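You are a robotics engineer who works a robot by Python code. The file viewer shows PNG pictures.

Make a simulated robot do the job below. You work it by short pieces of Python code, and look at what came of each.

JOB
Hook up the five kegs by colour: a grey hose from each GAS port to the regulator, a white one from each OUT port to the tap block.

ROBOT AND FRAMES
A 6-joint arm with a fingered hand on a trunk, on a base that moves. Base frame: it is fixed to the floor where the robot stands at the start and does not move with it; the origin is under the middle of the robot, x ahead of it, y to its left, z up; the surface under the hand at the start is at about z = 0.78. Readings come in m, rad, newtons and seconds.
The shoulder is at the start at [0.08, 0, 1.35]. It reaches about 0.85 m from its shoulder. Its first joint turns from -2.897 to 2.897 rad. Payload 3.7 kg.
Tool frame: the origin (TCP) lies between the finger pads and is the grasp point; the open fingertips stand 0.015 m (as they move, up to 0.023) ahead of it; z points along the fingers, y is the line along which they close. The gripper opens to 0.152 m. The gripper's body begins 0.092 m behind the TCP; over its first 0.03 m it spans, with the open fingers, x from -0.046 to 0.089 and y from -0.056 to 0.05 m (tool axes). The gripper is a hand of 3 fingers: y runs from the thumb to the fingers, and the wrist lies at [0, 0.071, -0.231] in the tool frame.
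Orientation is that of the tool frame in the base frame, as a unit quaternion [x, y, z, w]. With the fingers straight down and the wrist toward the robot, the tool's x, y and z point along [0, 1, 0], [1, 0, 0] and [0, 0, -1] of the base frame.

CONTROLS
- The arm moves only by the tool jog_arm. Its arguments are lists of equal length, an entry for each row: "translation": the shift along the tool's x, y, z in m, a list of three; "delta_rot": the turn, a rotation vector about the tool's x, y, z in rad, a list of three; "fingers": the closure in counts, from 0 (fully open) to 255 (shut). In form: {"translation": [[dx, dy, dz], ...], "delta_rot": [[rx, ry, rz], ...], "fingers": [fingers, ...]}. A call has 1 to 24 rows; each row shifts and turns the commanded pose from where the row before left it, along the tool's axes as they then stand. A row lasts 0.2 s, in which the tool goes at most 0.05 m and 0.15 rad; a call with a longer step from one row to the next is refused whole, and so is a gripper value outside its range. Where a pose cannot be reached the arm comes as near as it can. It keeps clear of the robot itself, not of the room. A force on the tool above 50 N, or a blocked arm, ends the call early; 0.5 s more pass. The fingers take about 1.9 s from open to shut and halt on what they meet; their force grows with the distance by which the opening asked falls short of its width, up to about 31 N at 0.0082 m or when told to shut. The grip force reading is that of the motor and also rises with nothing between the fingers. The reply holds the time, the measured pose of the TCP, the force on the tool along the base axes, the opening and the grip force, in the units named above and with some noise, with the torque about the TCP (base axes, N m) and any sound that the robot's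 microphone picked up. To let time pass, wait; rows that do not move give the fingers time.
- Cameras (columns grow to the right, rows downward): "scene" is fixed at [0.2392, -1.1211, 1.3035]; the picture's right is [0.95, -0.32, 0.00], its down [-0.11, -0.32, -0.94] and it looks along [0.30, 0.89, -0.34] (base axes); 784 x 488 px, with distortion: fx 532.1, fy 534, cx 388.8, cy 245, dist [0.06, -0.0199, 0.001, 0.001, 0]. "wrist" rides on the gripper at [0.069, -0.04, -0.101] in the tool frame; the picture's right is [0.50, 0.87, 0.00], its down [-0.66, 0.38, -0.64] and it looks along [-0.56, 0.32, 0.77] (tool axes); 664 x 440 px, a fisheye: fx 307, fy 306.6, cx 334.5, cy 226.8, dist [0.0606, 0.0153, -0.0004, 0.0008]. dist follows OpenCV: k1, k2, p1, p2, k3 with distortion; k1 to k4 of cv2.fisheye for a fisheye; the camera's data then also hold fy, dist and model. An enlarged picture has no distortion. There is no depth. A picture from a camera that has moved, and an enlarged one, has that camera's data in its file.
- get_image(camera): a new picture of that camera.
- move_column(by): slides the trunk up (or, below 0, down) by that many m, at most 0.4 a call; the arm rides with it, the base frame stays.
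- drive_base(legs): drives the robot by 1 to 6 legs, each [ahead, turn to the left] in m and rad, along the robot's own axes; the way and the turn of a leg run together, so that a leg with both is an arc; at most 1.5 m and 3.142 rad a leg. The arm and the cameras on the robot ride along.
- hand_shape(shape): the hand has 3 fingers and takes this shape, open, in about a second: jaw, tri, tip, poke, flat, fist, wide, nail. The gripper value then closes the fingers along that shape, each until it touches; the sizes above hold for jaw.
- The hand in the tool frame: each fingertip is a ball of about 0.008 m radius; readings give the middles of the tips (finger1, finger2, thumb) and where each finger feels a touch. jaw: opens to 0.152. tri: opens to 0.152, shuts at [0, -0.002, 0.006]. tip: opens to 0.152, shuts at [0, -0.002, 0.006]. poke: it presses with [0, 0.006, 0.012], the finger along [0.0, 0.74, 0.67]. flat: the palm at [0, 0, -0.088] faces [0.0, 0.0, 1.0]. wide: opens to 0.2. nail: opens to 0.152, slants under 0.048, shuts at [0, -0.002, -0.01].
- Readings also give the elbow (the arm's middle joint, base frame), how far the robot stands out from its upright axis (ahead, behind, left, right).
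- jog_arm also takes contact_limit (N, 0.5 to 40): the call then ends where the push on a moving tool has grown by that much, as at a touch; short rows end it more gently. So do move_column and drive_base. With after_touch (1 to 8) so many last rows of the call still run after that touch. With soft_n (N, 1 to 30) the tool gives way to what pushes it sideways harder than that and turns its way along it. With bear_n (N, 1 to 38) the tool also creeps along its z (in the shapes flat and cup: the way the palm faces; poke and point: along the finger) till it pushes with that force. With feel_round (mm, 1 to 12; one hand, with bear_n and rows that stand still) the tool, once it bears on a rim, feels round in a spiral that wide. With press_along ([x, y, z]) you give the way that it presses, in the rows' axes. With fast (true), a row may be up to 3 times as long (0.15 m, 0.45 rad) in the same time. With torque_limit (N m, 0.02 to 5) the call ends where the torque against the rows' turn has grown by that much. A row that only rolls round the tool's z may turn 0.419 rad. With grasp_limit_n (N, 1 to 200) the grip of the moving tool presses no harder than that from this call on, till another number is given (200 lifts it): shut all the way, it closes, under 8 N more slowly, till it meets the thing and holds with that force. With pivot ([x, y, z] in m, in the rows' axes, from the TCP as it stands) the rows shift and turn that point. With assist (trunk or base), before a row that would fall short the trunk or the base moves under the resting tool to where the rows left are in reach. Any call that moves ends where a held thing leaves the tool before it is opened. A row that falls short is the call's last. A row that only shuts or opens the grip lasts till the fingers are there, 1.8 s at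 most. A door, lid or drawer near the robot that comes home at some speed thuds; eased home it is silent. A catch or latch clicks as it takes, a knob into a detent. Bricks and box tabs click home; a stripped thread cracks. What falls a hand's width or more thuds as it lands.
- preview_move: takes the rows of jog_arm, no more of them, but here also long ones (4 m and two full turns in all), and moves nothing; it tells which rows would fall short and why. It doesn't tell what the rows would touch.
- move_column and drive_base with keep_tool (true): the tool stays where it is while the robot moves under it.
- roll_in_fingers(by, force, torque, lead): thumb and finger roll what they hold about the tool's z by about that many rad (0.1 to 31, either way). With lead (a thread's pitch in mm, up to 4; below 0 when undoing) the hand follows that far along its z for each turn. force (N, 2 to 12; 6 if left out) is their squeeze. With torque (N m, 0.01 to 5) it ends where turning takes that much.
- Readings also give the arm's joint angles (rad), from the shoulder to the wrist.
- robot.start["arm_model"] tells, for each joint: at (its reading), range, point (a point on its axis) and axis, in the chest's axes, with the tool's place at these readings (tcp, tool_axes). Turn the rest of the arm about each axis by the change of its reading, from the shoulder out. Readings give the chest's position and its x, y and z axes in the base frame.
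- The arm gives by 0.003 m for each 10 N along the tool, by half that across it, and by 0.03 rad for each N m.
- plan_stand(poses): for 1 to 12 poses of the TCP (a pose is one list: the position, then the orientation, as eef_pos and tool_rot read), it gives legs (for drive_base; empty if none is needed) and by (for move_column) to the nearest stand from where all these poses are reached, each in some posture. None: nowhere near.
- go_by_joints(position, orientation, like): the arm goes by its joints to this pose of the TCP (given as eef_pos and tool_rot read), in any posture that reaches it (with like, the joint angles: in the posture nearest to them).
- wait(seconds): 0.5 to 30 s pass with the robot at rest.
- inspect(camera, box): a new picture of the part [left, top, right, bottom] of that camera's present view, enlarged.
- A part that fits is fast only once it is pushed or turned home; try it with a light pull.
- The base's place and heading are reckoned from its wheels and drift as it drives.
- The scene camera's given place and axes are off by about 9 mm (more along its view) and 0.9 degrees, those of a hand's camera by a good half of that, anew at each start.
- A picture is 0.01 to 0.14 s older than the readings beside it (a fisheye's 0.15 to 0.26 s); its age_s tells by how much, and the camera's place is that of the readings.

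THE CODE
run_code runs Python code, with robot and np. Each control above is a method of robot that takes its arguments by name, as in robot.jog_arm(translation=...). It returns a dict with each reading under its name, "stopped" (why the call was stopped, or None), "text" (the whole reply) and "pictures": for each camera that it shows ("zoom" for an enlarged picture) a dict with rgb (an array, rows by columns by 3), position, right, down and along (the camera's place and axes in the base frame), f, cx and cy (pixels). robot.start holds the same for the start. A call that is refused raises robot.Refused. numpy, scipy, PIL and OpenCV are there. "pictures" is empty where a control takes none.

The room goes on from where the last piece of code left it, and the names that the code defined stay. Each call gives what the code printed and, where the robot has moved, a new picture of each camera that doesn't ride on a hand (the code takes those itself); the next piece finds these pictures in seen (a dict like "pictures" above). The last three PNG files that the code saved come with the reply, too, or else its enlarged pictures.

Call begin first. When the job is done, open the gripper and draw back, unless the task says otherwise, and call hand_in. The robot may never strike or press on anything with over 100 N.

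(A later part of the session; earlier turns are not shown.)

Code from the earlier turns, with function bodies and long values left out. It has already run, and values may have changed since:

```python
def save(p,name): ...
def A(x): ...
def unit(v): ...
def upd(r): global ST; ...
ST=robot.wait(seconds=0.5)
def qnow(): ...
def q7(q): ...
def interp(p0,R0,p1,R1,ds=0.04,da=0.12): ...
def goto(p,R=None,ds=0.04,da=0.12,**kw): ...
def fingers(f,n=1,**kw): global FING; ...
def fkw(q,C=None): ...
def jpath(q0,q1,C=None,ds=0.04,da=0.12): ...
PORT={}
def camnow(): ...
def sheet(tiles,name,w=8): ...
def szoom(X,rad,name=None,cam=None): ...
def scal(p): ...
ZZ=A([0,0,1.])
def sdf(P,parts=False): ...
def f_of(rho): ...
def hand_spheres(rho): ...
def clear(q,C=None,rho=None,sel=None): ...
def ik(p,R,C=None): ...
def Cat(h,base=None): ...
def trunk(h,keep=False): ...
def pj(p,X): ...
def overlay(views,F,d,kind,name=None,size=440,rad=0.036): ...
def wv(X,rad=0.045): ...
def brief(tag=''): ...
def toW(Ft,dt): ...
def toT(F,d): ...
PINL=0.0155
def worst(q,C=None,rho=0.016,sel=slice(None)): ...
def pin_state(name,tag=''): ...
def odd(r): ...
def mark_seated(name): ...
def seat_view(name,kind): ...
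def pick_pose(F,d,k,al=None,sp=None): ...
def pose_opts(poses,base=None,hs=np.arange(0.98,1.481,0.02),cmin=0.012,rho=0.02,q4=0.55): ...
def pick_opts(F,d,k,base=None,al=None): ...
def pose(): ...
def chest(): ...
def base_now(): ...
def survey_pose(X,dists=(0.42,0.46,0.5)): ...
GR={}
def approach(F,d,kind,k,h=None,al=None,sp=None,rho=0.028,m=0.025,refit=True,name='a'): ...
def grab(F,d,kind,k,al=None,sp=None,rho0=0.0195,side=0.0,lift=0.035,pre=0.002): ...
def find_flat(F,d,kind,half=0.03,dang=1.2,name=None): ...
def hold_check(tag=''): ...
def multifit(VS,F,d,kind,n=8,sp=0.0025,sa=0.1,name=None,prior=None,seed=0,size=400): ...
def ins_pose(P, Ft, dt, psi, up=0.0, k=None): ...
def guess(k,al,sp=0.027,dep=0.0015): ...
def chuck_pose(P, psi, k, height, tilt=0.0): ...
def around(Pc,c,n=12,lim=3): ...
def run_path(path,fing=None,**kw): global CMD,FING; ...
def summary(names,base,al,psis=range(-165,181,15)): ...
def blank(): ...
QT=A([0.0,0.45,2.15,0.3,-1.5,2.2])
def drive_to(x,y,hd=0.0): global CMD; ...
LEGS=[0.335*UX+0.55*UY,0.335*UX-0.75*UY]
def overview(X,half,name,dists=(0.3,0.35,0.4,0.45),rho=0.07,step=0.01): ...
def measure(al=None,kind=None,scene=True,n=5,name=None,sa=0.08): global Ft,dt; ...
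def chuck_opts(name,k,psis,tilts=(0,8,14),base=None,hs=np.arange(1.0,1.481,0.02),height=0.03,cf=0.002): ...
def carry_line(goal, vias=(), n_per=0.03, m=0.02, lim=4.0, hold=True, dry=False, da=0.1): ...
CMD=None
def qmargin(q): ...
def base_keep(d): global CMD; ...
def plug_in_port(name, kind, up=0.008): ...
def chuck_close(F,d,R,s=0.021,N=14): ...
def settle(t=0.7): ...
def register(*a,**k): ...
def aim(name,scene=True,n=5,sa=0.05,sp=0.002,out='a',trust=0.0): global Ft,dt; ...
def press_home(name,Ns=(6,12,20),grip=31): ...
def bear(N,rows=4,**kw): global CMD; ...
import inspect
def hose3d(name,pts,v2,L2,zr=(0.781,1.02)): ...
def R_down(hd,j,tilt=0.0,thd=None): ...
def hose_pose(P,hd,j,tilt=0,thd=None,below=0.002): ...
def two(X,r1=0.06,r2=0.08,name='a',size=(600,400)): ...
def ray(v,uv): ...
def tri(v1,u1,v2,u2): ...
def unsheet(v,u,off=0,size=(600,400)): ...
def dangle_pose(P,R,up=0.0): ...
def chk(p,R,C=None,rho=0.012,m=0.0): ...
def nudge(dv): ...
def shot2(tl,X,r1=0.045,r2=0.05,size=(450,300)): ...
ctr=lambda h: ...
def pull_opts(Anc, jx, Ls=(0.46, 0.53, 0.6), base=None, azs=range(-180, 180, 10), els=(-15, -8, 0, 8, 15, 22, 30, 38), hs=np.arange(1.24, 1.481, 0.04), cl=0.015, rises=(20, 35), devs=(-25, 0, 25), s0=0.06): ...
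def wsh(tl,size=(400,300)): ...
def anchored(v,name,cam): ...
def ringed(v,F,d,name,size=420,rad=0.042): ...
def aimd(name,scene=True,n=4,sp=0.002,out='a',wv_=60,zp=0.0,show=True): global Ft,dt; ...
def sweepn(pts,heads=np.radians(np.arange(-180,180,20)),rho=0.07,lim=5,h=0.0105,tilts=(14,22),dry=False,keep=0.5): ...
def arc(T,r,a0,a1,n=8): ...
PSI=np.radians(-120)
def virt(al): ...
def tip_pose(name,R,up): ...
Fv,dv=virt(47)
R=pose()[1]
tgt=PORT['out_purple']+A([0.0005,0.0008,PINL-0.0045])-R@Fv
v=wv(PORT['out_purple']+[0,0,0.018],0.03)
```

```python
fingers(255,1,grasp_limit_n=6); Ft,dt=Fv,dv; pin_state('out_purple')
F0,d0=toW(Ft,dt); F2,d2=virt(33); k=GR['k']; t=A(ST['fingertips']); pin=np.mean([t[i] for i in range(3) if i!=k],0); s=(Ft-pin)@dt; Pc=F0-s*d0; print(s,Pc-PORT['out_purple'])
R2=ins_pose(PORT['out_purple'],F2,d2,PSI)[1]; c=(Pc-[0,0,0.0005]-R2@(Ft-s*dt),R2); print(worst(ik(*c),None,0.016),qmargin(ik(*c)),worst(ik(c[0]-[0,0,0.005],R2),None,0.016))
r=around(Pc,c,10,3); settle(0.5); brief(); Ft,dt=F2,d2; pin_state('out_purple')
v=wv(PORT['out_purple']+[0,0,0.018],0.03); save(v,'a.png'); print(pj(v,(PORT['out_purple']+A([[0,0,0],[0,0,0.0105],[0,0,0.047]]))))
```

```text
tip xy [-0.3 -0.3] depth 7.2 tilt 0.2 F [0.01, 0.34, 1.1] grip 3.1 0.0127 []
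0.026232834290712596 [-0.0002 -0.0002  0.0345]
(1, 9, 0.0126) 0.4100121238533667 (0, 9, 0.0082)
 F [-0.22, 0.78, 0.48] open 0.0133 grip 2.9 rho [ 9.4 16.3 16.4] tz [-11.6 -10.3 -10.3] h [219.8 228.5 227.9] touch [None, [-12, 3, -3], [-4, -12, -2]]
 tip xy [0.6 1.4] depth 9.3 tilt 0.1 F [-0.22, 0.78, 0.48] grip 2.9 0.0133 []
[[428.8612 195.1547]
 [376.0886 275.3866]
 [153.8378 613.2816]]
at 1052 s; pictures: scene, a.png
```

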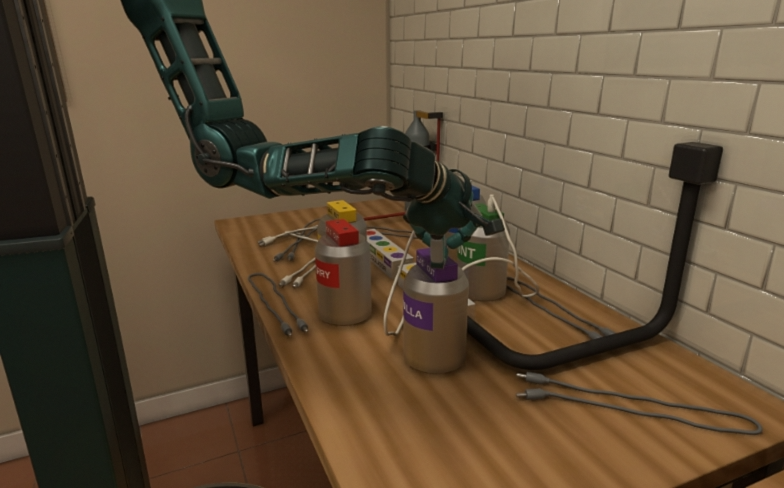

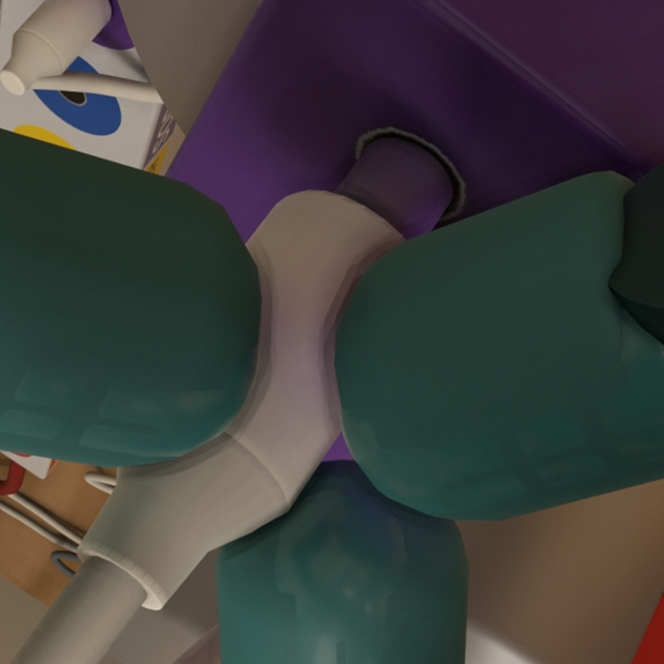

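```python
nudge([0.0,0.0008,0]); fingers(255,2,grasp_limit_n=10); brief(); z0=pose()[0][2]
for N in (3,5,6):
    r=bear(N,6); print(N,(z0-pose()[0][2])*1000); brief()
    if z0-pose()[0][2]>0.004: break
r=bear(1.5,3)
v=wv(PORT['out_purple']+[0,0,0.018],0.03); save(v,'a.png'); print(pj(v,(PORT['out_purple']+A([[0,0,0],[0,0,0.0105],[0,0,0.047]]))))
```

```text
F [-0.09, -0.15, 2.36] open 0.0119 grip 10.1 rho [ 3.7 16.3 16.4] tz [-15.  -10.3 -10.3] h [225.9 228.7 228.2] touch [None, [-12, 2, -2], [-5, -11, -2]]
3 0.0
 F [-0.05, -0.01, 2.56] open 0.0118 grip 10.2 rho [ 3.7 16.3 16.4] tz [-15.  -10.3 -10.3] h [225.9 228.7 228.2] touch [None, [-11, 2, -3], [-5, -11, -2]]
5 0.19999999999997797
 F [0.03, 0.29, 4.07] open 0.0117 grip 10.2 rho [ 3.7 16.3 16.4] tz [-15.  -10.3 -10.3] h [225.7 228.5 228. ] touch [None, [-12, 2, -4], [-5, -11, -2]]
6 1.7999999999999128
 F [-0.21, 0.07, 4.43] open 0.0118 grip 10.3 rho [ 3.7 16.3 17. ] tz [-15.  -10.3 -10.1] h [224.1 226.9 226.8] touch [None, [-12, 2, -4], [-5, -10, -2]]
[[429.3322 194.6774]
 [375.9262 275.1638]
 [149.7287 616.0583]]
at 1059 s; pictures: scene, a.png
```

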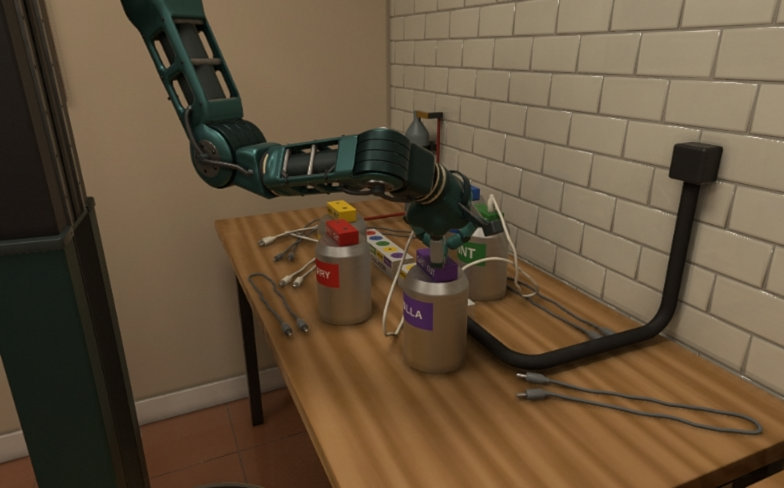

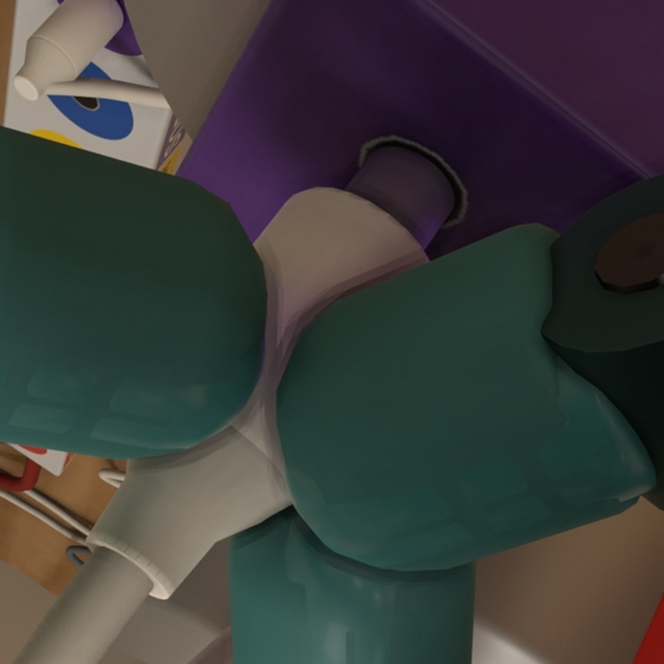

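```python
z0=pose()[0][2]; r=bear(7,5); print((z0-pose()[0][2])*1000); brief(); r=bear(1.5,3)
F,d,v=plug_in_port('out_purple','w',0.007); sheet(overlay([v],F,d,'w',size=500),'a.png',1)
```

```text
1.8000000000000238
 F [-0.41, 0.26, 3.86] open 0.0112 grip 10.3 rho [ 2.7 15.4 16. ] tz [-14.9 -11.2  -9.3] h [222.9 225.1 223.8] touch [None, [-11, 2, -3], [-5, -12, -2]]
standing [ 2.1 -1.   8.6] [ 0.007  0.088 -0.996] [(29, 38, 172)]
at 1062 s; pictures: scene, a.png
```

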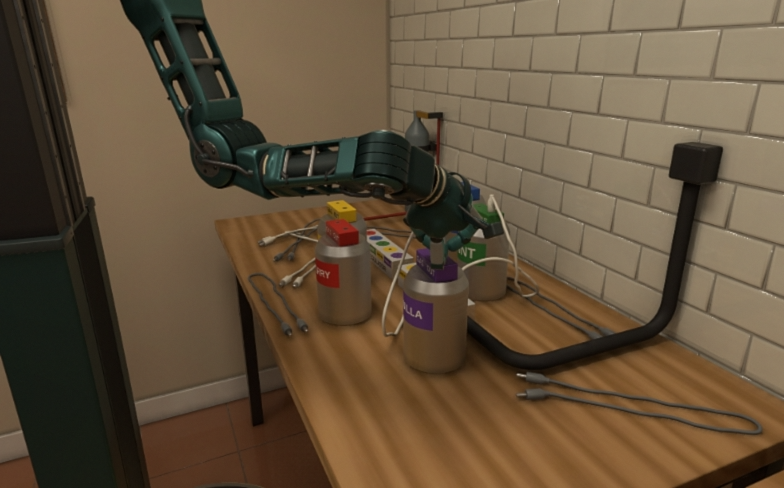

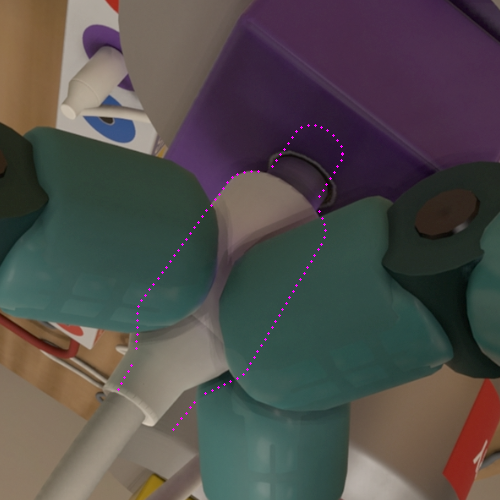

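```python
print(worst(qnow(),None,0.025)); fingers(f_of(0.025),2,grasp_limit_n=5); settle(0.6); brief('open')
F,d,v=plug_in_port('out_purple','w',0.007); tl=overlay([v],F,d,'w',size=400)
P=PORT['out_purple']; Pa=P+A([0.0012,0.0012,0]); c=chuck_pose(Pa,PSI,0,0.007+0.021); Pc=Pa+[0,0,0.03]
fingers(f_of(0.028)); print(worst(ik(*c),None,0.028),qmargin(ik(*c))); r=around(Pc,c,10,3); settle(0.6); brief()
F,d,v=plug_in_port('out_purple','w',0.007); tl+=overlay([v,scal(szoom(P+[0,0,0.02],0.05))],F,d,'w',size=400); sheet(tl,'a.png',3)
```

```text
(0, 9, 0.0042)
open F [0.02, 0.04, 0.07] open 0.034 grip 0.0 rho [23.6 24.9 25.9] tz [-10.8 -10.2 -10.1] h [207.3 226.7 226.8] touch []
standing [1.  1.3 6.1] [-0.024 -0.038 -0.999] [(143, 151, 181)]
(7, 9, 0.0192) 0.2948065996044793
 F [0.15, 0.45, 0.18] open 0.0388 grip 0.1 rho [27.8 28.6 29.7] tz [ -9.8 -10.6  -9.4] h [221.3 222.2 220.7] touch []
standing [ 5.3 -4.7 19.4] [-0.101  0.182 -0.978] [(55, 77, 110)]
at 1067 s; pictures: scene, a.png
```

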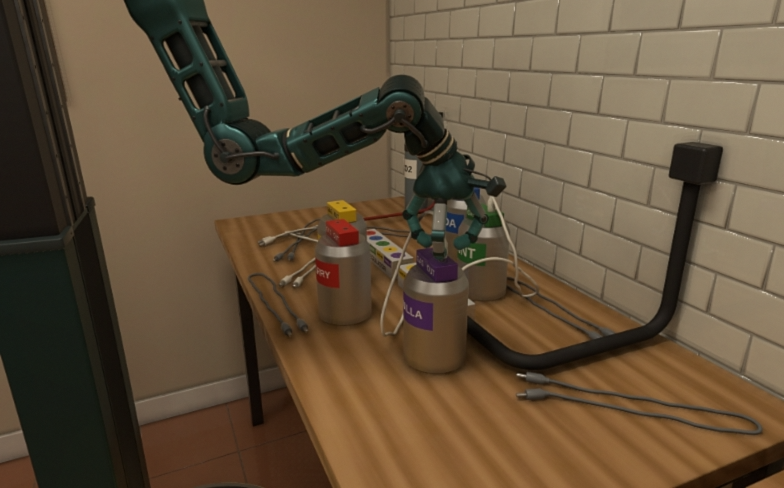

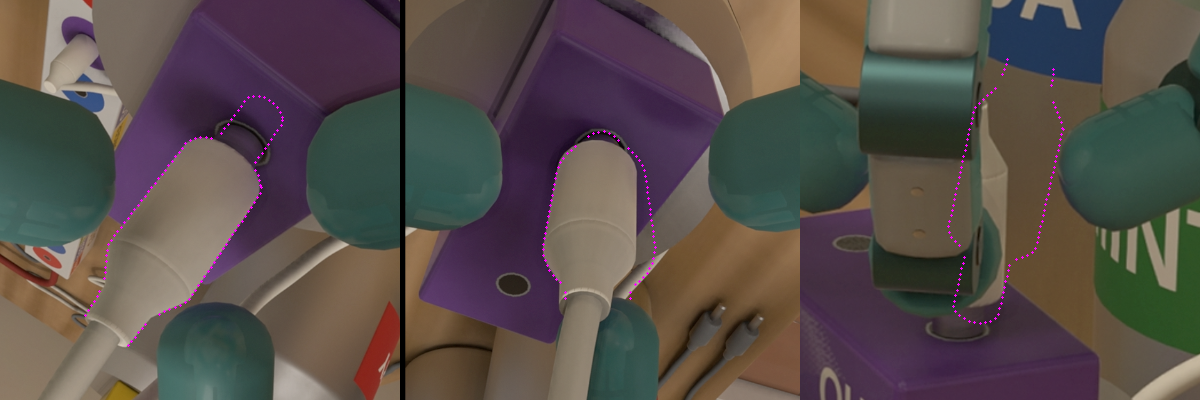

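```python
def stand_fit(name,kind,up,off=(0.002,0.0015),n=6,out=None):
    P=PORT[name]; v=wv(P+[0,0,0.018],0.04); F0=P+A([off[0],off[1],up])
    pr=lambda F,d:np.r_[(F-F0)[2]*2500,d[:2]*12]
    F,d=multifit([v],F0,-ZZ,kind,n=n,sa=0.02,sp=0.003,prior=pr); print('standing',np.round((F-P)*1000,1),np.round(d,3))
    if out: sheet(overlay([v],F,d,kind,size=400),out+'.png',1)
    return F,d
F,d=stand_fit('out_purple','w',0.0061,(0.003,0.002),out='b'); print((F-0.021*d-pose()[0])*1000)
```

```text
fit 122 tip [ 584.  -389.3  965.4] [-0.0184 -0.0419 -0.999 ] [(122, 126, 144)] []
  fit 121 tip [ 584.  -389.4  965.4] [-0.0194 -0.0419 -0.9989] [(121, 122, 142)] []
standing [2.7 2.  6.2] [-0.018 -0.042 -0.999]
[ 1.9058  2.2938 10.4531]
at 1067 s; pictures: b.png
```

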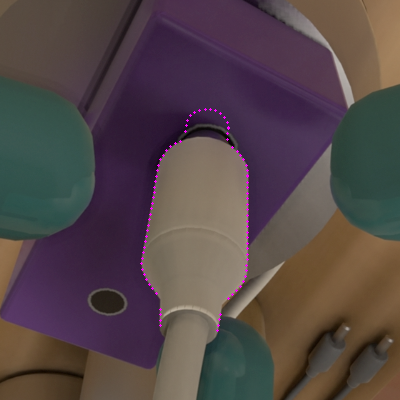

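```python
Fh=F+0.009*d; Fh[2]=F[2]; R=pose()[1]
ok=chuck_close(Fh,-ZZ,R,0.020,14); Ft,dt=toT(Fh,-ZZ); print(ok)
if ok: print(press_home('out_purple'))
two(PORT['out_purple']+[0,0,0.015],0.035,0.05);
```

```text
chuck F [-0.32, 0.03, 0.07] open 0.0116 grip 4.2 rho [12.4 14.4 14.6] tz [-9.7 -8.8 -9.9] h [219.9 219.  220. ] touch [[5, 4, -10], [-7, 3, -10], [-2, -9, -10]]
chuck F [-0.66, 0.01, 0.57] open 0.0109 grip 9.5 rho [12.4 13.8 14.6] tz [ -9.7 -10.6  -9.9] h [219.8 220.7 219.9] touch [[5, 4, -7], [-7, 4, -8], [-3, -7, -10]]
True
6N tip xy [2.5 1. ] depth 9.1 tilt 0.4 F [-1.24, 0.43, 4.64] grip 30.4 0.0102 []
12N tip xy [2.6 0.5] depth 11.1 tilt 0.5 F [-1.6, 0.82, 10.22] grip 31.0 0.0103 []
20N tip xy [3.9 0.1] depth 16.2 tilt 0.7 F [-2.87, 0.91, 16.05] grip 30.8 0.0111 ['heard: snap']
    {'heard': 'snap'} None
pressed F [-2.87, 0.91, 16.05] open 0.0111 grip 30.8 rho [12.6 13.8 12.9] tz [-10.7 -10.6 -10.9] h [213.9 213.7 214.1] touch [[5, 5, -4], [-8, 3, -4], [-1, -8, -6]]
eased tip xy [2.8 0.6] depth 16.4 tilt 0.2 F [-1.53, -0.23, 6.94] grip 31.2 0.0104 []
True
at 1078 s; pictures: scene, a.png
```

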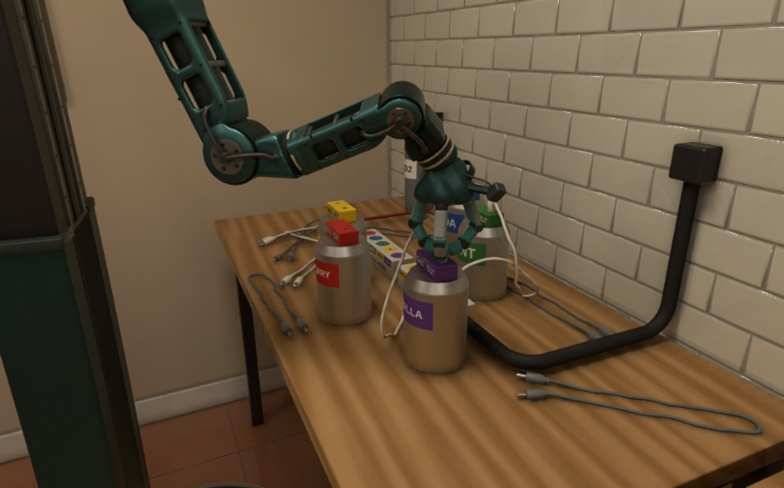

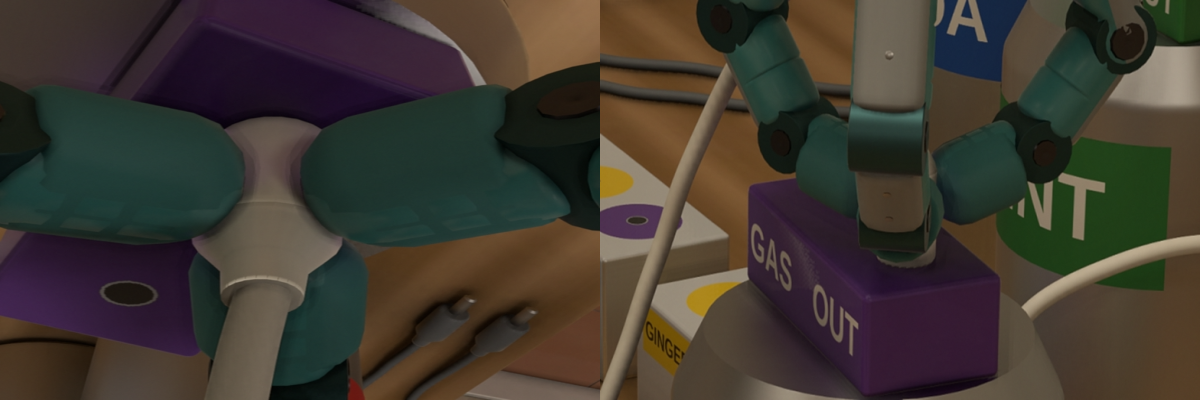

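```python
def release(name,kind,rho=0.024,up=0.07):
    nudge([0,0,0.0015]); fingers(f_of(rho),2,grasp_limit_n=5); settle(0.5); brief('open')
    p,R=pose(); r=run_path(interp(p,R,p+[0,0,up],R,0.005),contact_limit=4); brief('up'); mark_seated(name); settle(0.5)
    return seat_view(name,kind)
t=release('out_purple','w'); sheet([t],'a.png',1)
survey_pose([0.64,-0.15,0.83]); register(); save(camnow(),'b.png')
```

```text
open F [-0.12, 0.28, 0.03] open 0.0323 grip 0.0 rho [24.3 25.5 24.2] tz [-10.4  -9.8  -9.5] h [213.9 213.3 212.9] touch []
up F [0.2, -0.4, -0.4] open 0.0324 grip 0.0 rho [24.3 24.4 24.2] tz [-10.4 -10.4  -9.5] h [285.9 285.8 284.9] touch []
register 12  shift mm [-0.4 -0.9 -0. ] rot 0.0012 resid max 0.45
at 1090 s; pictures: scene, a.png, b.png
```

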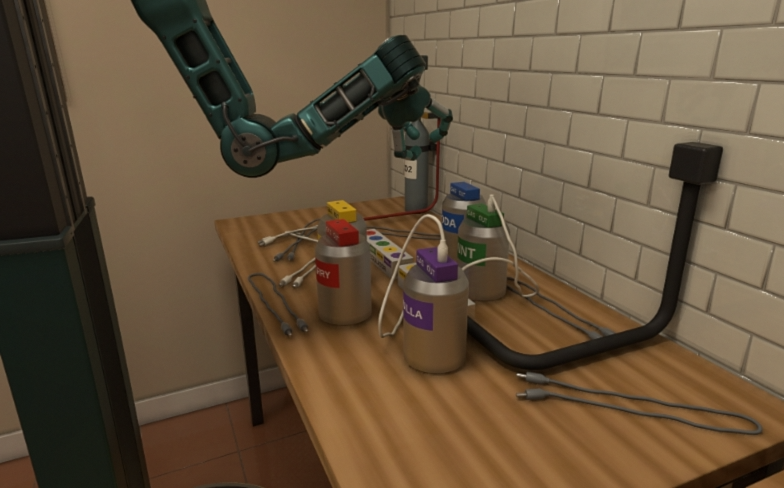

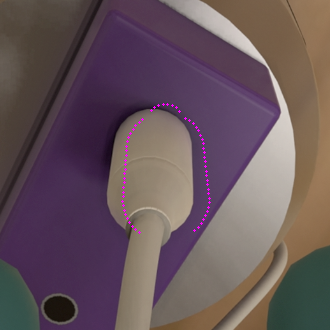

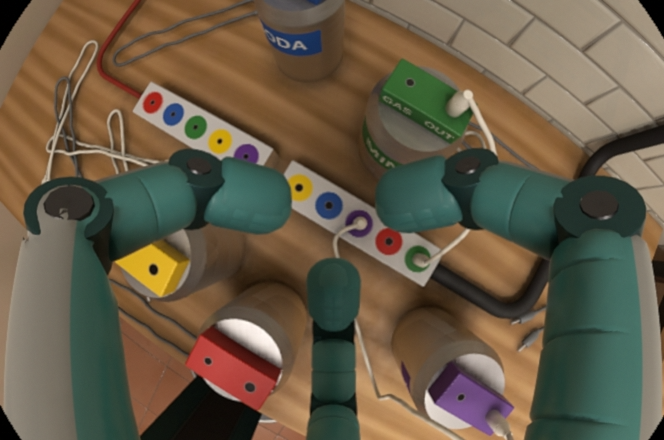

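```python
import time; t0=time.time()
for base in ((0.19,-0.197,0.0),(0.19,0.1,0.0)):
    print(base); summary(['reg_purple','reg_green','reg_red','tap_yellow','tap_blue','tap_red'],base,33)
print(time.time()-t0); blank()
```

```text
(0.19, -0.197, 0.0)
   reg_purple 33 -105 -90 -75 -60 -45 | -120 -105 90 105 120 | -90 -75 -60 -45 -30 -15 0 75 90 105 120 135
   reg_green 33 -75 -60 -45 -30 | -120 -105 -90 105 120 135 150 165 | -165 -60 -45 -30 -15 0 15 60 75 90 105 120 135 150 165 180
   reg_red 33 -165 -150 -135 -120 -75 -60 -45 -30 180 | -165 -120 -105 -90 105 120 135 150 165 180 | -165 -150 -135 -120 -105 -90 -75 -60 -45 -30 -15 0 15 75 90 105 120 135 150 165 180
   tap_yellow 33 -105 | -150 -135 -120 75 90 | -90 -75 -60 60 75 90 105 120
   tap_blue 33 -120 -105 | -150 75 90 | -105 -60 75 90 105 120 135 150
   tap_red 33 135 | 75 180 | -150 -135 -45 -30 120 135 150 165 180
(0.19, 0.1, 0.0)
   reg_purple 33 -105 -90 -75 | 45 60 75 90 105 | -90 -75 -60 -45 -30 15 30 75 90 105 120 135
   reg_green 33 -75 -60 135 150 | 60 75 90 105 120 | -165 -60 -45 -30 30 45 60 75 90 105 120 135 150 165 180
   reg_red 33 -75 -60 -45 150 165 180 | -120 75 90 105 120 135 | -165 -150 -135 -120 -105 -90 -75 -60 -45 -30 -15 30 45 60 75 90 105 120 135 150 165 180
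   tap_yellow 33 -105 | 30 45 60 75 90 | -90 -75 -60 60 75 90 105 120
   tap_blue 33 -120 -105 | 45 60 75 90 | -105 -60 75 90 105 120 135 150
   tap_red 33 135 | 75 180 | -150 -135 -15 120 135 150 165 180
10.87519383430481
at 1090 s; pictures: a.png
```

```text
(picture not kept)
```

```python
for base in ((0.11,-0.197,-0.018),(0.16,-0.197,-0.018),(0.20,-0.197,-0.018)):
    print(base); summary(['gas_purple'],base,33); GR['k']=0
    print('   chuck',sorted(set(o[1] for o in chuck_opts('gas_purple',0,range(-165,181,15),(0,),base=base))))
b=overview([0.72,-0.56],0.17,'a'); print(base_now())
```

```text
(0.11, -0.197, -0.018)
   gas_purple 33 -165 -150 -135 -120 135 150 165 180 | -165 45 60 75 90 105 120 135 150 165 180 | -60 -45 0 15 30
   chuck [-165, -120, 180]
(0.16, -0.197, -0.018)
   gas_purple 33 -135 -120 135 | 45 60 75 90 165 180 | 
   chuck [-165, -120, 180]
(0.2, -0.197, -0.018)
   gas_purple 33 -135 -120 | 45 60 75 180 | 
   chuck [-165, -120, 180]
[ 0.1091 -0.1981 -0.017 ]
at 1096 s; pictures: scene, a.png
```

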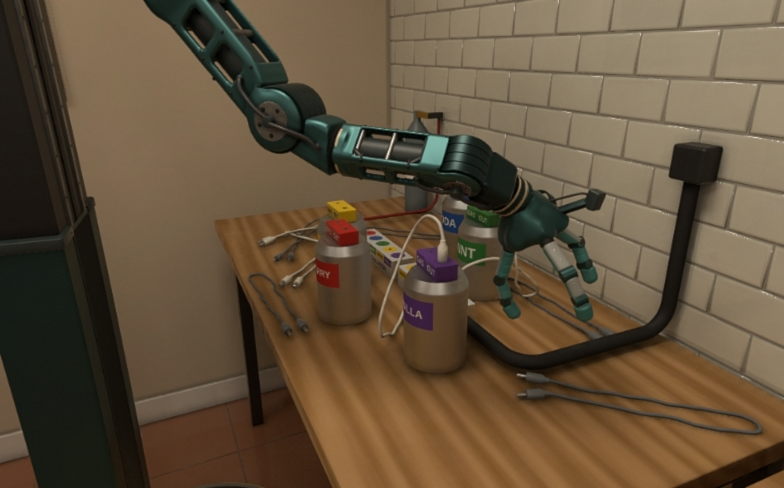

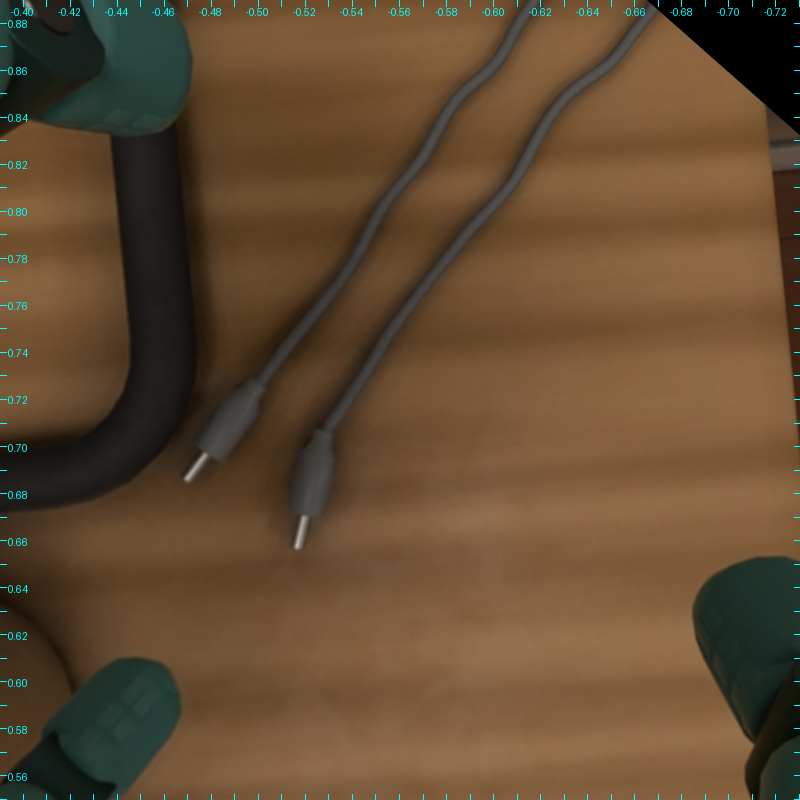

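```python
def dirs_ok(Fxy,base,step=15,al=None):
    return {k:[a for a in range(-180,180,step) if pose_opts([(g:=pick_pose(A([*Fxy,0.788]),A([np.cos(np.radians(a)),np.sin(np.radians(a)),0]),k,al)),(g[0]+[0,0,0.05],g[1])],base,np.arange(1.0,1.481,0.03))] for k in range(3)}
for base in ((0.19,-0.2,0),(0.23,-0.3,0),(0.25,-0.39,0),(0.29,-0.39,0)):
    print(base,dirs_ok((0.67,-0.57),base))
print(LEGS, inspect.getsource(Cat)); blank()
```

```text
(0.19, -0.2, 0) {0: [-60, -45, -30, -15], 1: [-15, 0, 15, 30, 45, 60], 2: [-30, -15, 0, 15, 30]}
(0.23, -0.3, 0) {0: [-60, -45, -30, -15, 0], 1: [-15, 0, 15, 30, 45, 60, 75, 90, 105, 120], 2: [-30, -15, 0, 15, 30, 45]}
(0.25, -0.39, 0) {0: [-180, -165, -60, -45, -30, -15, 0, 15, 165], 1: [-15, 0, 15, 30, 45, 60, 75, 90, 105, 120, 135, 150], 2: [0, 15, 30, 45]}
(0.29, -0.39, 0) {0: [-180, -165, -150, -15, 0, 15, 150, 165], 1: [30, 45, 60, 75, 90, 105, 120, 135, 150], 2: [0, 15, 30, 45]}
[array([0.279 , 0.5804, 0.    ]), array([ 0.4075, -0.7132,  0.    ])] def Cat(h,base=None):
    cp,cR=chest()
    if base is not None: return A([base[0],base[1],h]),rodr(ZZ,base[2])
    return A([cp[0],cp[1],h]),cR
at 1096 s; pictures: a.png
```

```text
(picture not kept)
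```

```python
for base in ((0.05,-0.39,0),(0.10,-0.39,0),(0.15,-0.39,0)):
    print(base); summary(['gas_purple'],base,33); GR['k']=0
    print('   chuck',sorted(set(o[1] for o in chuck_opts('gas_purple',0,range(-165,181,15),(0,),base=base))))
base=(0.25,-0.39,0); summary(['reg_purple','reg_green','gas_green'],base,33)
print('G4',dirs_ok((0.86,-0.36),base))
drive_to(0.25,-0.385,0.0); blank()
```

```text
(0.05, -0.39, 0)
   gas_purple 33 -165 -150 -135 -120 -60 150 165 180 | -165 -150 -135 60 75 90 105 120 135 150 165 180 | -60 -45 -30 -15 30 45 60 75
   chuck [-165, -150, -135, -60, -45, 180]
(0.1, -0.39, 0)
   gas_purple 33 -165 -135 -120 -60 150 165 180 | -165 -150 75 90 105 120 135 150 180 | -30 -15 30 45
   chuck [-165, -150, -135, -60, -45, 180]
(0.15, -0.39, 0)
   gas_purple 33 -60 165 | -150 75 90 105 120 | 
   chuck [-165, -150, -135, -60]
   reg_purple 33 -105 -90 -75 -60 -45 | -120 -105 -90 120 | -90 -75 -60 -45 -30 -15 0 15 30 75 90 105 120 135
   reg_green 33 -60 -45 -30 | -120 -105 -90 -75 150 165 | -165 -60 -45 -30 150 165 180
   gas_green 33 -165 -150 -135 -120 -105 -60 -45 -30 165 180 | -165 -150 -135 -120 -105 90 105 120 135 165 180 | -60 -45 -30 -15 0 60 75 90 105 120 135
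G4 {0: [-60, -45, 0, 15, 30], 1: [90], 2: [45, 60]}
drive: arm clearance 0.041 leg dist 0.364 column u 0.248
Traceback (most recent call last):
  File "code184", line 6, in <module>
    drive_to(0.25,-0.385,0.0); blank()
    ~~~~~~~~^^^^^^^^^^^^^^^^^
  File "code89", line 15, in drive_to
    print('drive: arm clearance %.3f leg dist %.3f column u %.3f'%(c,cl,col)); assert c>0.06 and cl>0.35 and col<0.275
                                                                                      ^^^^^^^^^^^^^^^^^^^^^^^^^^^^^^^^
AssertionError
at 1102 s; pictures: scene
```

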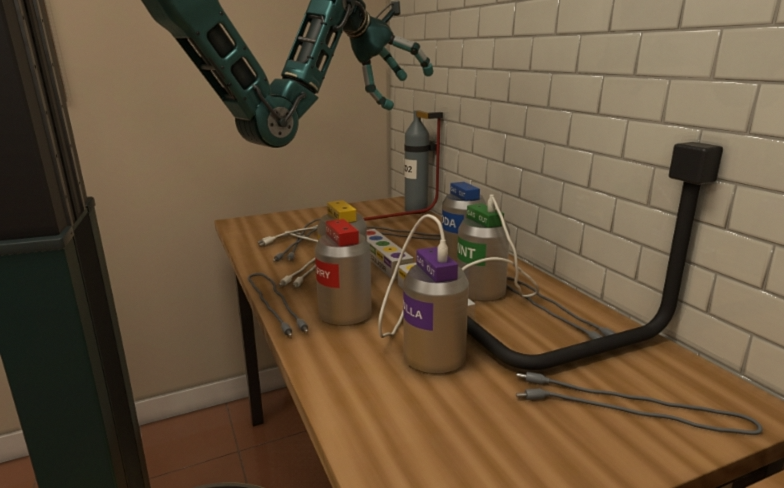

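```python
print(worst(qnow(),Cat(chest()[0][2],(0.25,-0.385,0)),0.06), QT)
drive_to(0.15,-0.385,0.0); p,R=pose(); b=base_now(); q=ik(p,R,Cat(chest()[0][2],(0.25,b[1],b[2]))); print(q,qmargin(q)); blank()
```

```text
(0, 1, 0.1433) [ 0.    0.45  2.15  0.3  -1.5   2.2 ]
drive: arm clearance 0.156 leg dist 0.417 column u 0.184
None {}
register 8  shift mm [-0.8 -2.6  0.7] rot -0.0018 resid max 0.25
register 8  shift mm [0. 0. 0.] rot 0.0001 resid max 0.26
base [ 0.15   -0.3859  0.0253]
[-0.8463  0.0536  2.4296 -0.0476 -1.4905  2.7031] 0.07602426882381907
at 1118 s; pictures: scene, a.png
```

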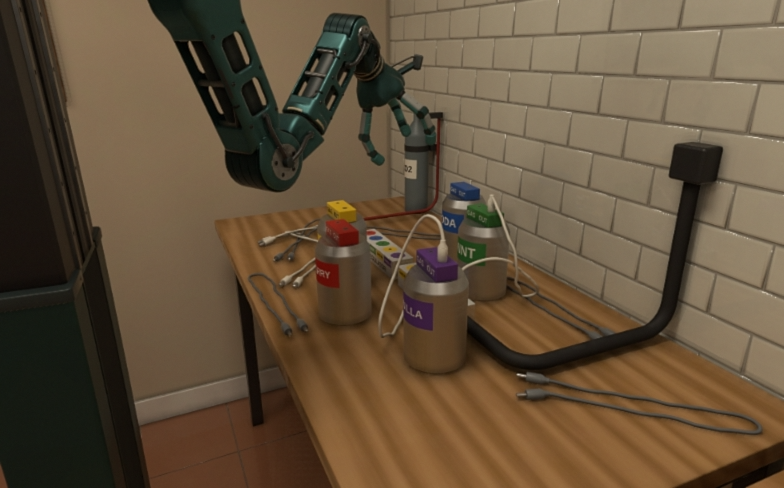

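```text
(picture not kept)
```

```python
base_keep(0.10); settle(0.8); register()
sweepn([(0.678,-0.497),(0.690,-0.510),(0.686,-0.54),(0.68,-0.575)])
p,R=pose(); goto(p+[0,0,0.06]); b=overview([0.70,-0.56],0.11,'a')
```

```text
base None {} [ 0.2461 -0.3808  0.0243]
register 8  shift mm [0.8 1.  0. ] rot 0.0022 resid max 0.24
sweep 0.57 1.46 2 60 14
in F [0.2, -0.9, 0.1] open 0.1215 grip 0.0 rho [70.4 70.1 69.6] tz [5.9 6.4 5.6] h [35.7 35.7 10.9] touch []
swept F [0.1, -0.3, 0.6] open 0.1216 grip 0.1 rho [70.4 70.1 69.6] tz [5.9 6.4 5.6] h [34.3 34.1  9.7] touch []
at 1139 s; pictures: scene, a.png
```

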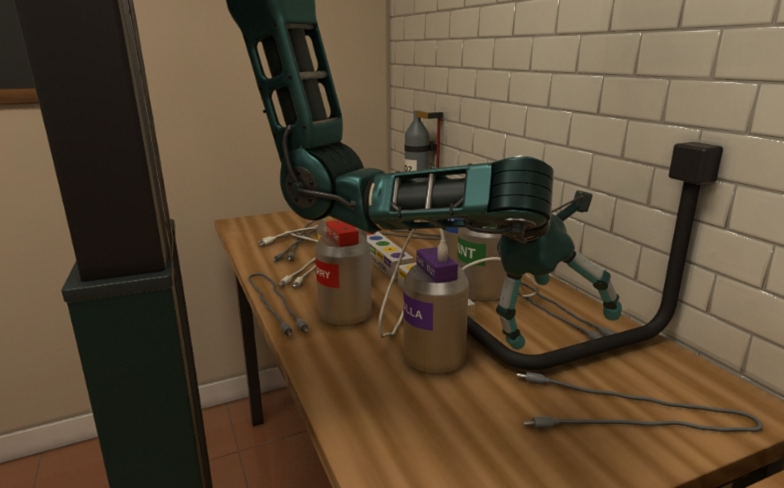

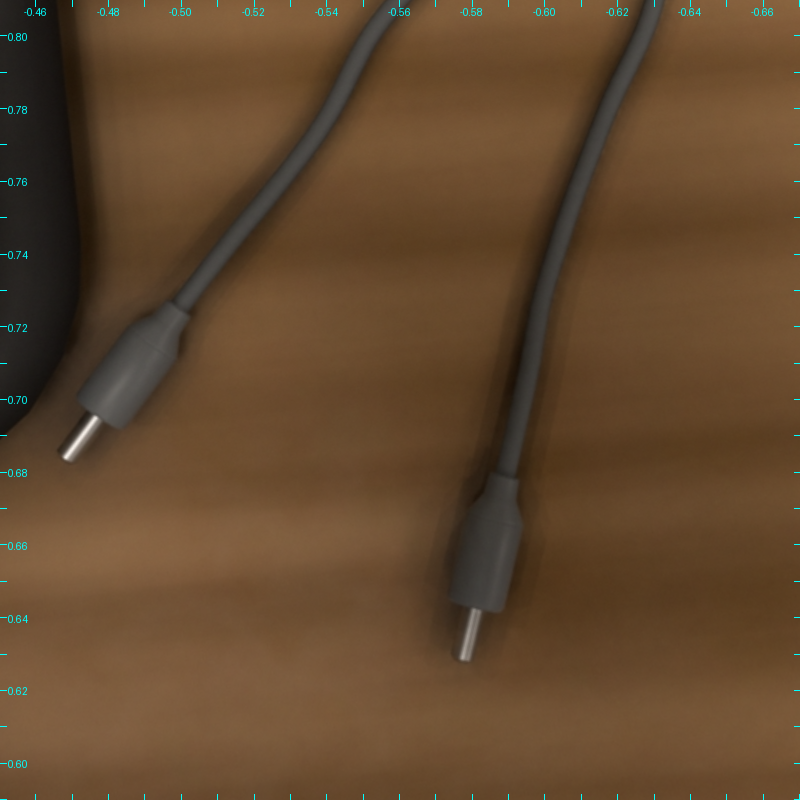

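```python
F,d=find_flat(A([0.643,-0.581,0.788]),unit(A([-0.98,0.19,0])),'g',0.015,0.4)
print([ (k,max(pick_opts(F,d,k),default=None)) for k in range(3)])
F,d=approach(F,d,'g',0,name=None)
ok=grab(F,d,'g',0); print(ok,qnow())
if ok:
    fingers(255,2,grasp_limit_n=8); measure(46,name='a')
```

```text
found 0.86 [ 0.6437 -0.5807  0.788 ] [-0.9743  0.2253  0.    ] [(173, 194, 194)]
[(0, (0.394, 1.34, 0.15, 0.041)), (1, None), (2, None)]
trunk 1.34 [(0.394, 1.34, 0.15, 0.041)]
plug [ 0.6455 -0.5829  0.788 ] [-0.9759  0.2182  0.    ] [(79, 112, 196)] moved [ 0.0018 -0.0022  0.    ]
STOP: stopped in row 17: the force on the tool changed by as much as was asked; the commanded po
down F [0.0, -0.2, 1.5] open 0.023 grip 0.0 rho [19.7 19.4 20. ] tz [ -9.7 -10.3 -10. ] h [28.8 11.5 11. ] touch [None, [-41, 18, -9], None]
   off along -1.8 lat 0.2 z 0.0
shut F [0.83, 1.09, 5.43] open 0.0146 grip 4.0 rho [ 8.9 17.5 15.3] tz [-12.3 -10.  -10. ] h [23.9 11.6 11.8] touch [[3, 2, -6], [-12, 2, -3], [-5, -11, -4]]
lift F [-0.33, -0.05, 0.17] open 0.0145 grip 2.5 rho [10.2 17.5 15.3] tz [-12.3 -10.  -10. ] h [59.3 46.1 46.3] touch [None, [-11, 2, -3], [-5, -11, -5]]
True [ 0.38   0.597  0.906 -0.625 -1.658 -2.44 ]
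  fit 196 tip [18.3 10.9 17.1] [0.6922 0.4285 0.5807] [(101, 106, 191), (99, 105, 198)] [[1.1, 0.7]]
  fit 193 tip [18.6 10.1 17.2] [0.7172 0.4058 0.5665] [(98, 113, 193), (98, 115, 195)] [[1.2, 0.2]]
alpha 54.5 side 1.4  sp 24.0  axis offset from pinch (u,v,z) mm [-2.9 -1.9  4.1]
at 1165 s; pictures: scene, a.png
```

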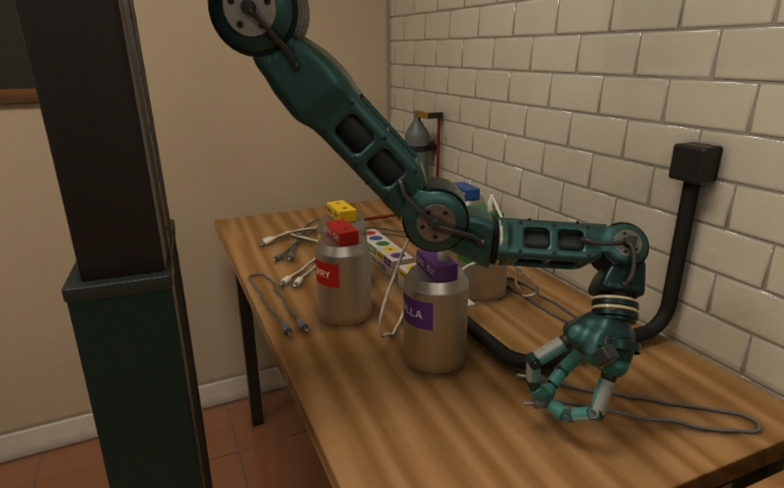

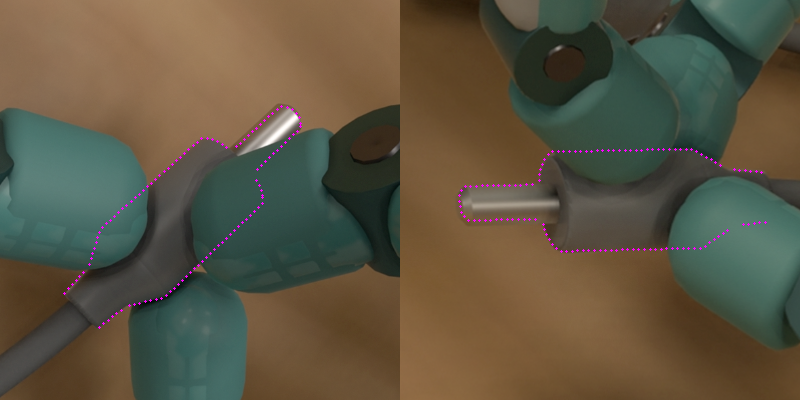

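```python
def entry_opts(name,k,base=None,als=(33,),psis=range(-180,180,15),hs=np.arange(1.1,1.481,0.02),verbose=True,cf=0.0):
    GR['k']=k; out=[]
    for al in als:
        Fn,dn=guess(k,al,0.025,0.004)
        for ps in psis:
            g=ins_pose(PORT[name],Fn,dn,np.radians(ps),0.007); H=hand_spheres(0.016); H2=hand_spheres(0.024); dd=sdf(g[0]+H[:,:3]@g[1].T)-H[:,3]; d2=sdf(g[0]+H2[:,:3]@g[1].T)-H2[:,3]
            if dd[:21].min()<cf or dd[21:].min()<0.012: continue
            o=pose_opts([g,(g[0]+[0,0,0.045],g[1])],base,hs,0.01,0.016,q4=0.6)
            if not o: continue
            b=max(o); q=ik(*g,Cat(b[1],base)); out.append((b[0],ps,al,b[1],round(float(dd[:21].min()),3),round(float(d2[:21].min()),3),q.round(2).tolist(),(min(x[1] for x in o),max(x[1] for x in o))))
    if verbose:
        for o in out: print('  ',o)
    return out
def chuck_list(name,k,base=None,psis=range(-180,180,15),tilts=(0,)):
    for o in chuck_opts(name,k,psis,tilts,base=base,height=0.027):
        c=chuck_pose(PORT[name],np.radians(o[1]),k,0.027,o[2]); print('   chuck',o,ik(*c,Cat(o[3],base)).round(2).tolist())
b=base_now()
for bx in (0.10,0.05):
    base=(bx,b[1]-(b[0]-bx)*np.sin(b[2]),b[2]); print(base); entry_opts('gas_purple',0,base,(36,)); chuck_list('gas_purple',0,base)
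blank()
```

```text
(0.1, np.float64(-0.3845801304496404), np.float64(0.026466643742942643))
   (0.35, -165, 36, 1.36, 0.004, 0.005, [-0.21, -0.07, 2.35, -0.59, -1.3, -2.05], (1.36, 1.38))
   (0.335, -150, 36, 1.36, 0.007, 0.005, [-0.01, -0.09, 2.36, -0.17, -1.16, -2.4], (1.36, 1.36))
   (0.386, -135, 36, 1.38, 0.004, 0.002, [0.17, -0.07, 2.26, 0.27, -1.09, -2.79], (1.34, 1.4))
   (0.34, -120, 36, 1.28, 0.0, -0.003, [0.3, 0.22, 2.37, 0.58, -1.57, -2.87], (1.24, 1.28))
   (0.415, -60, 36, 1.48, 0.0, -0.003, [0.33, 0.49, 1.09, 1.12, -1.72, 2.1], (1.4, 1.48))
   (0.387, 150, 36, 1.48, 0.005, 0.003, [-0.52, 0.11, 1.65, -1.15, -1.8, -1.08], (1.44, 1.48))
   (0.499, 165, 36, 1.4, 0.0, -0.004, [-0.47, 0.04, 2.05, -1.11, -1.67, -1.5], (1.3, 1.48))
   chuck (0.39, -180, 0, 1.48, 0.11, 0.046, 0.005) [-0.24, 0.26, 1.68, -0.68, -1.7, -2.0]
   chuck (0.53, -165, 0, 1.48, 0.24, 0.048, 0.01) [-0.22, 0.22, 1.75, -0.58, -1.56, -2.23]
   chuck (0.58, -150, 0, 1.48, 0.34, 0.046, 0.01) [-0.19, 0.18, 1.81, -0.45, -1.44, -2.47]
   chuck (0.44, -135, 0, 1.48, 0.15, 0.048, 0.01) [-0.14, 0.15, 1.84, -0.28, -1.35, -2.74]
   chuck (0.48, -60, 0, 1.48, 0.21, 0.046, 0.005) [0.09, 0.23, 1.73, 0.61, -1.6, 2.16]
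   chuck (0.37, -45, 0, 1.48, 0.08, 0.049, 0.01) [0.11, 0.28, 1.66, 0.7, -1.74, 1.94]
(0.05, np.float64(-0.38590330814686413), np.float64(0.026466643742942643))
   (0.531, -165, 36, 1.38, 0.004, 0.005, [-0.17, 0.03, 2.14, -0.58, -1.2, -2.02], (1.22, 1.48))
   (0.52, -150, 36, 1.38, 0.007, 0.005, [-0.01, 0.02, 2.16, -0.18, -1.07, -2.38], (1.22, 1.48))
   (0.513, -135, 36, 1.34, 0.004, 0.002, [0.14, 0.13, 2.2, 0.23, -1.22, -2.73], (1.22, 1.48))
   (0.406, -120, 36, 1.22, 0.0, -0.003, [0.26, 0.48, 2.26, 0.55, -1.68, -2.77], (1.18, 1.28))
   (0.472, -60, 36, 1.46, 0.0, -0.003, [0.3, 0.68, 0.81, 1.11, -1.65, 2.04], (1.32, 1.48))
   (0.462, 150, 36, 1.48, 0.005, 0.003, [-0.45, 0.25, 1.47, -1.14, -1.72, -1.06], (1.38, 1.48))
   (0.6, 165, 36, 1.48, 0.0, -0.004, [-0.41, 0.12, 1.64, -1.09, -1.46, -1.24], (1.24, 1.48))
   chuck (0.47, -180, 0, 1.48, 0.2, 0.046, 0.005) [-0.21, 0.41, 1.46, -0.67, -1.62, -1.97]
   chuck (0.59, -165, 0, 1.48, 0.32, 0.048, 0.01) [-0.19, 0.36, 1.54, -0.58, -1.49, -2.21]
   chuck (0.58, -150, 0, 1.48, 0.4, 0.046, 0.01) [-0.16, 0.32, 1.6, -0.44, -1.37, -2.46]
   chuck (0.44, -135, 0, 1.48, 0.15, 0.048, 0.01) [-0.12, 0.29, 1.64, -0.27, -1.29, -2.74]
   chuck (0.55, -60, 0, 1.48, 0.28, 0.046, 0.005) [0.08, 0.37, 1.51, 0.61, -1.53, 2.13]
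   chuck (0.45, -45, 0, 1.48, 0.15, 0.049, 0.01) [0.09, 0.43, 1.43, 0.69, -1.66, 1.9]
at 1165 s; pictures: a.png
```

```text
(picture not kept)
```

```python
def ride(dx):
    global CMD
    b=base_now(); h=chest()[0][2]; c=min(clear(qnow(),Cat(h,(b[0]+dx*t*np.cos(b[2]),b[1]+dx*t*np.sin(b[2]),b[2])),0.016) for t in np.linspace(0,1,15)); print('ride clearance',c); assert c>0.015
    r=upd(robot.drive_base(legs=[[float(dx),0.0]])); CMD=None; print(r['stopped'],odd(r),base_now()); settle(0.8)
NAME='gas_purple'; PSI=np.radians(-150); GR['k']=0
Fv,dv=virt(40); Rv=ins_pose(PORT[NAME],Fv,dv,PSI)[1]; g=tip_pose(NAME,Rv,0.045)
trunk(1.46); hold_check(); b=base_now(); dx=-0.195; sh=-dx*A([np.cos(b[2]),np.sin(b[2]),0])
carry_line((g[0]+sh,Rv),vias=[(0.70,-0.52,1.0)],lim=None); brief()
ride(dx); hold_check(); brief()
save(camnow(),'b.png'); szoom(PORT[NAME]+[0,0,0.03],0.1,'c');
```

```text
Traceback (most recent call last):
  File "code189", line 8, in <module>
    carry_line((g[0]+sh,Rv),vias=[(0.70,-0.52,1.0)],lim=None); brief()
    ~~~~~~~~~~^^^^^^^^^^^^^^^^^^^^^^^^^^^^^^^^^^^^^^^^^^^^^^^
  File "code97", line 21, in carry_line
    assert best is not None,'no blend'
           ^^^^^^^^^^^^^^^^
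AssertionError: no blend
at 1167 s; pictures: scene
```

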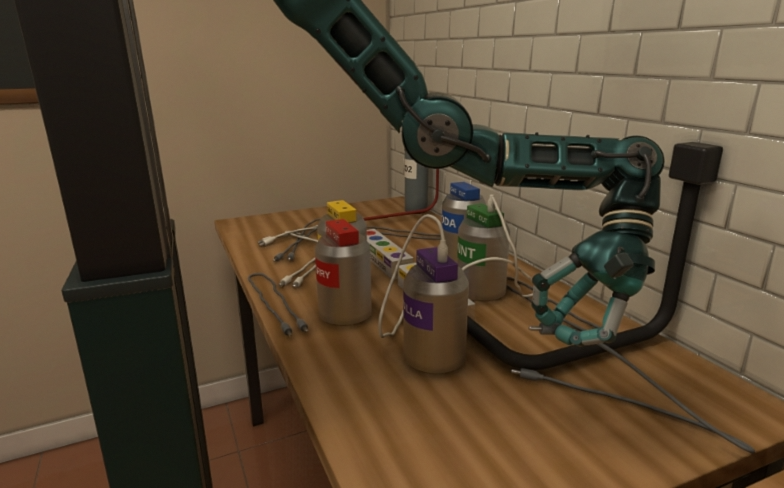

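```python
q1=ik(g[0]+sh,Rv); print(qnow(),q1,qmargin(q1),g[0]+sh,pose()[0])
for t in np.linspace(0,1,6):
    q=qnow()+(q1-qnow())*t; print(np.round(fkw(q)[0],3),round(qmargin(q),2),round(clear(q,None,0.016),3))
blank()
```

```text
[ 0.382  0.595  0.915 -0.625 -1.665 -2.445] [-0.0137 -0.0452  2.0787 -0.195  -0.8665 -2.3072] 0.128155138993745 [ 0.7809 -0.3368  1.0465] [ 0.6529 -0.5836  0.9407]
[ 0.653 -0.584  0.94 ] 0.28 0.121
[ 0.699 -0.553  0.917] 0.44 0.107
[ 0.741 -0.509  0.915] 0.55 0.09
[ 0.772 -0.457  0.936] 0.47 0.087
[ 0.787 -0.397  0.981] 0.3 0.095
[ 0.781 -0.337  1.046] 0.13 0.12
at 1167 s; pictures: a.png
```

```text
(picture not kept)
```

```python
r=run_path(jpath(qnow(),q1,ds=0.03,da=0.1)); assert not r['stopped']; hold_check(); brief()
ride(dx); hold_check(); brief()
save(camnow(),'b.png'); szoom(PORT[NAME]+[0,0,0.03],0.1,'c');
```

```text
STOP: stopped in row 16: the held thing left the tool; the commanded pose is now the measured on
Traceback (most recent call last):
  File "code191", line 1, in <module>
    r=run_path(jpath(qnow(),q1,ds=0.03,da=0.1)); assert not r['stopped']; hold_check(); brief()
                                                        ^^^^^^^^^^^^^^^^
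AssertionError
at 1171 s; pictures: scene
```

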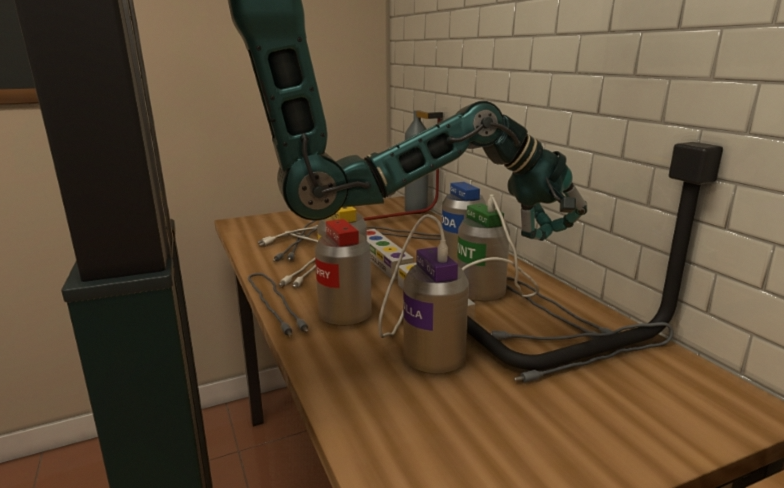

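```python
print(odd(ST)); b=overview([0.78,-0.42],0.17,'a'); save(camnow(),'b.png')
```

```text
{'heard': 'thud', 'stopped in row 16': 'the held thing left the tool; the commanded pose is now the measured one'}
at 1176 s; pictures: scene, a.png, b.png
```

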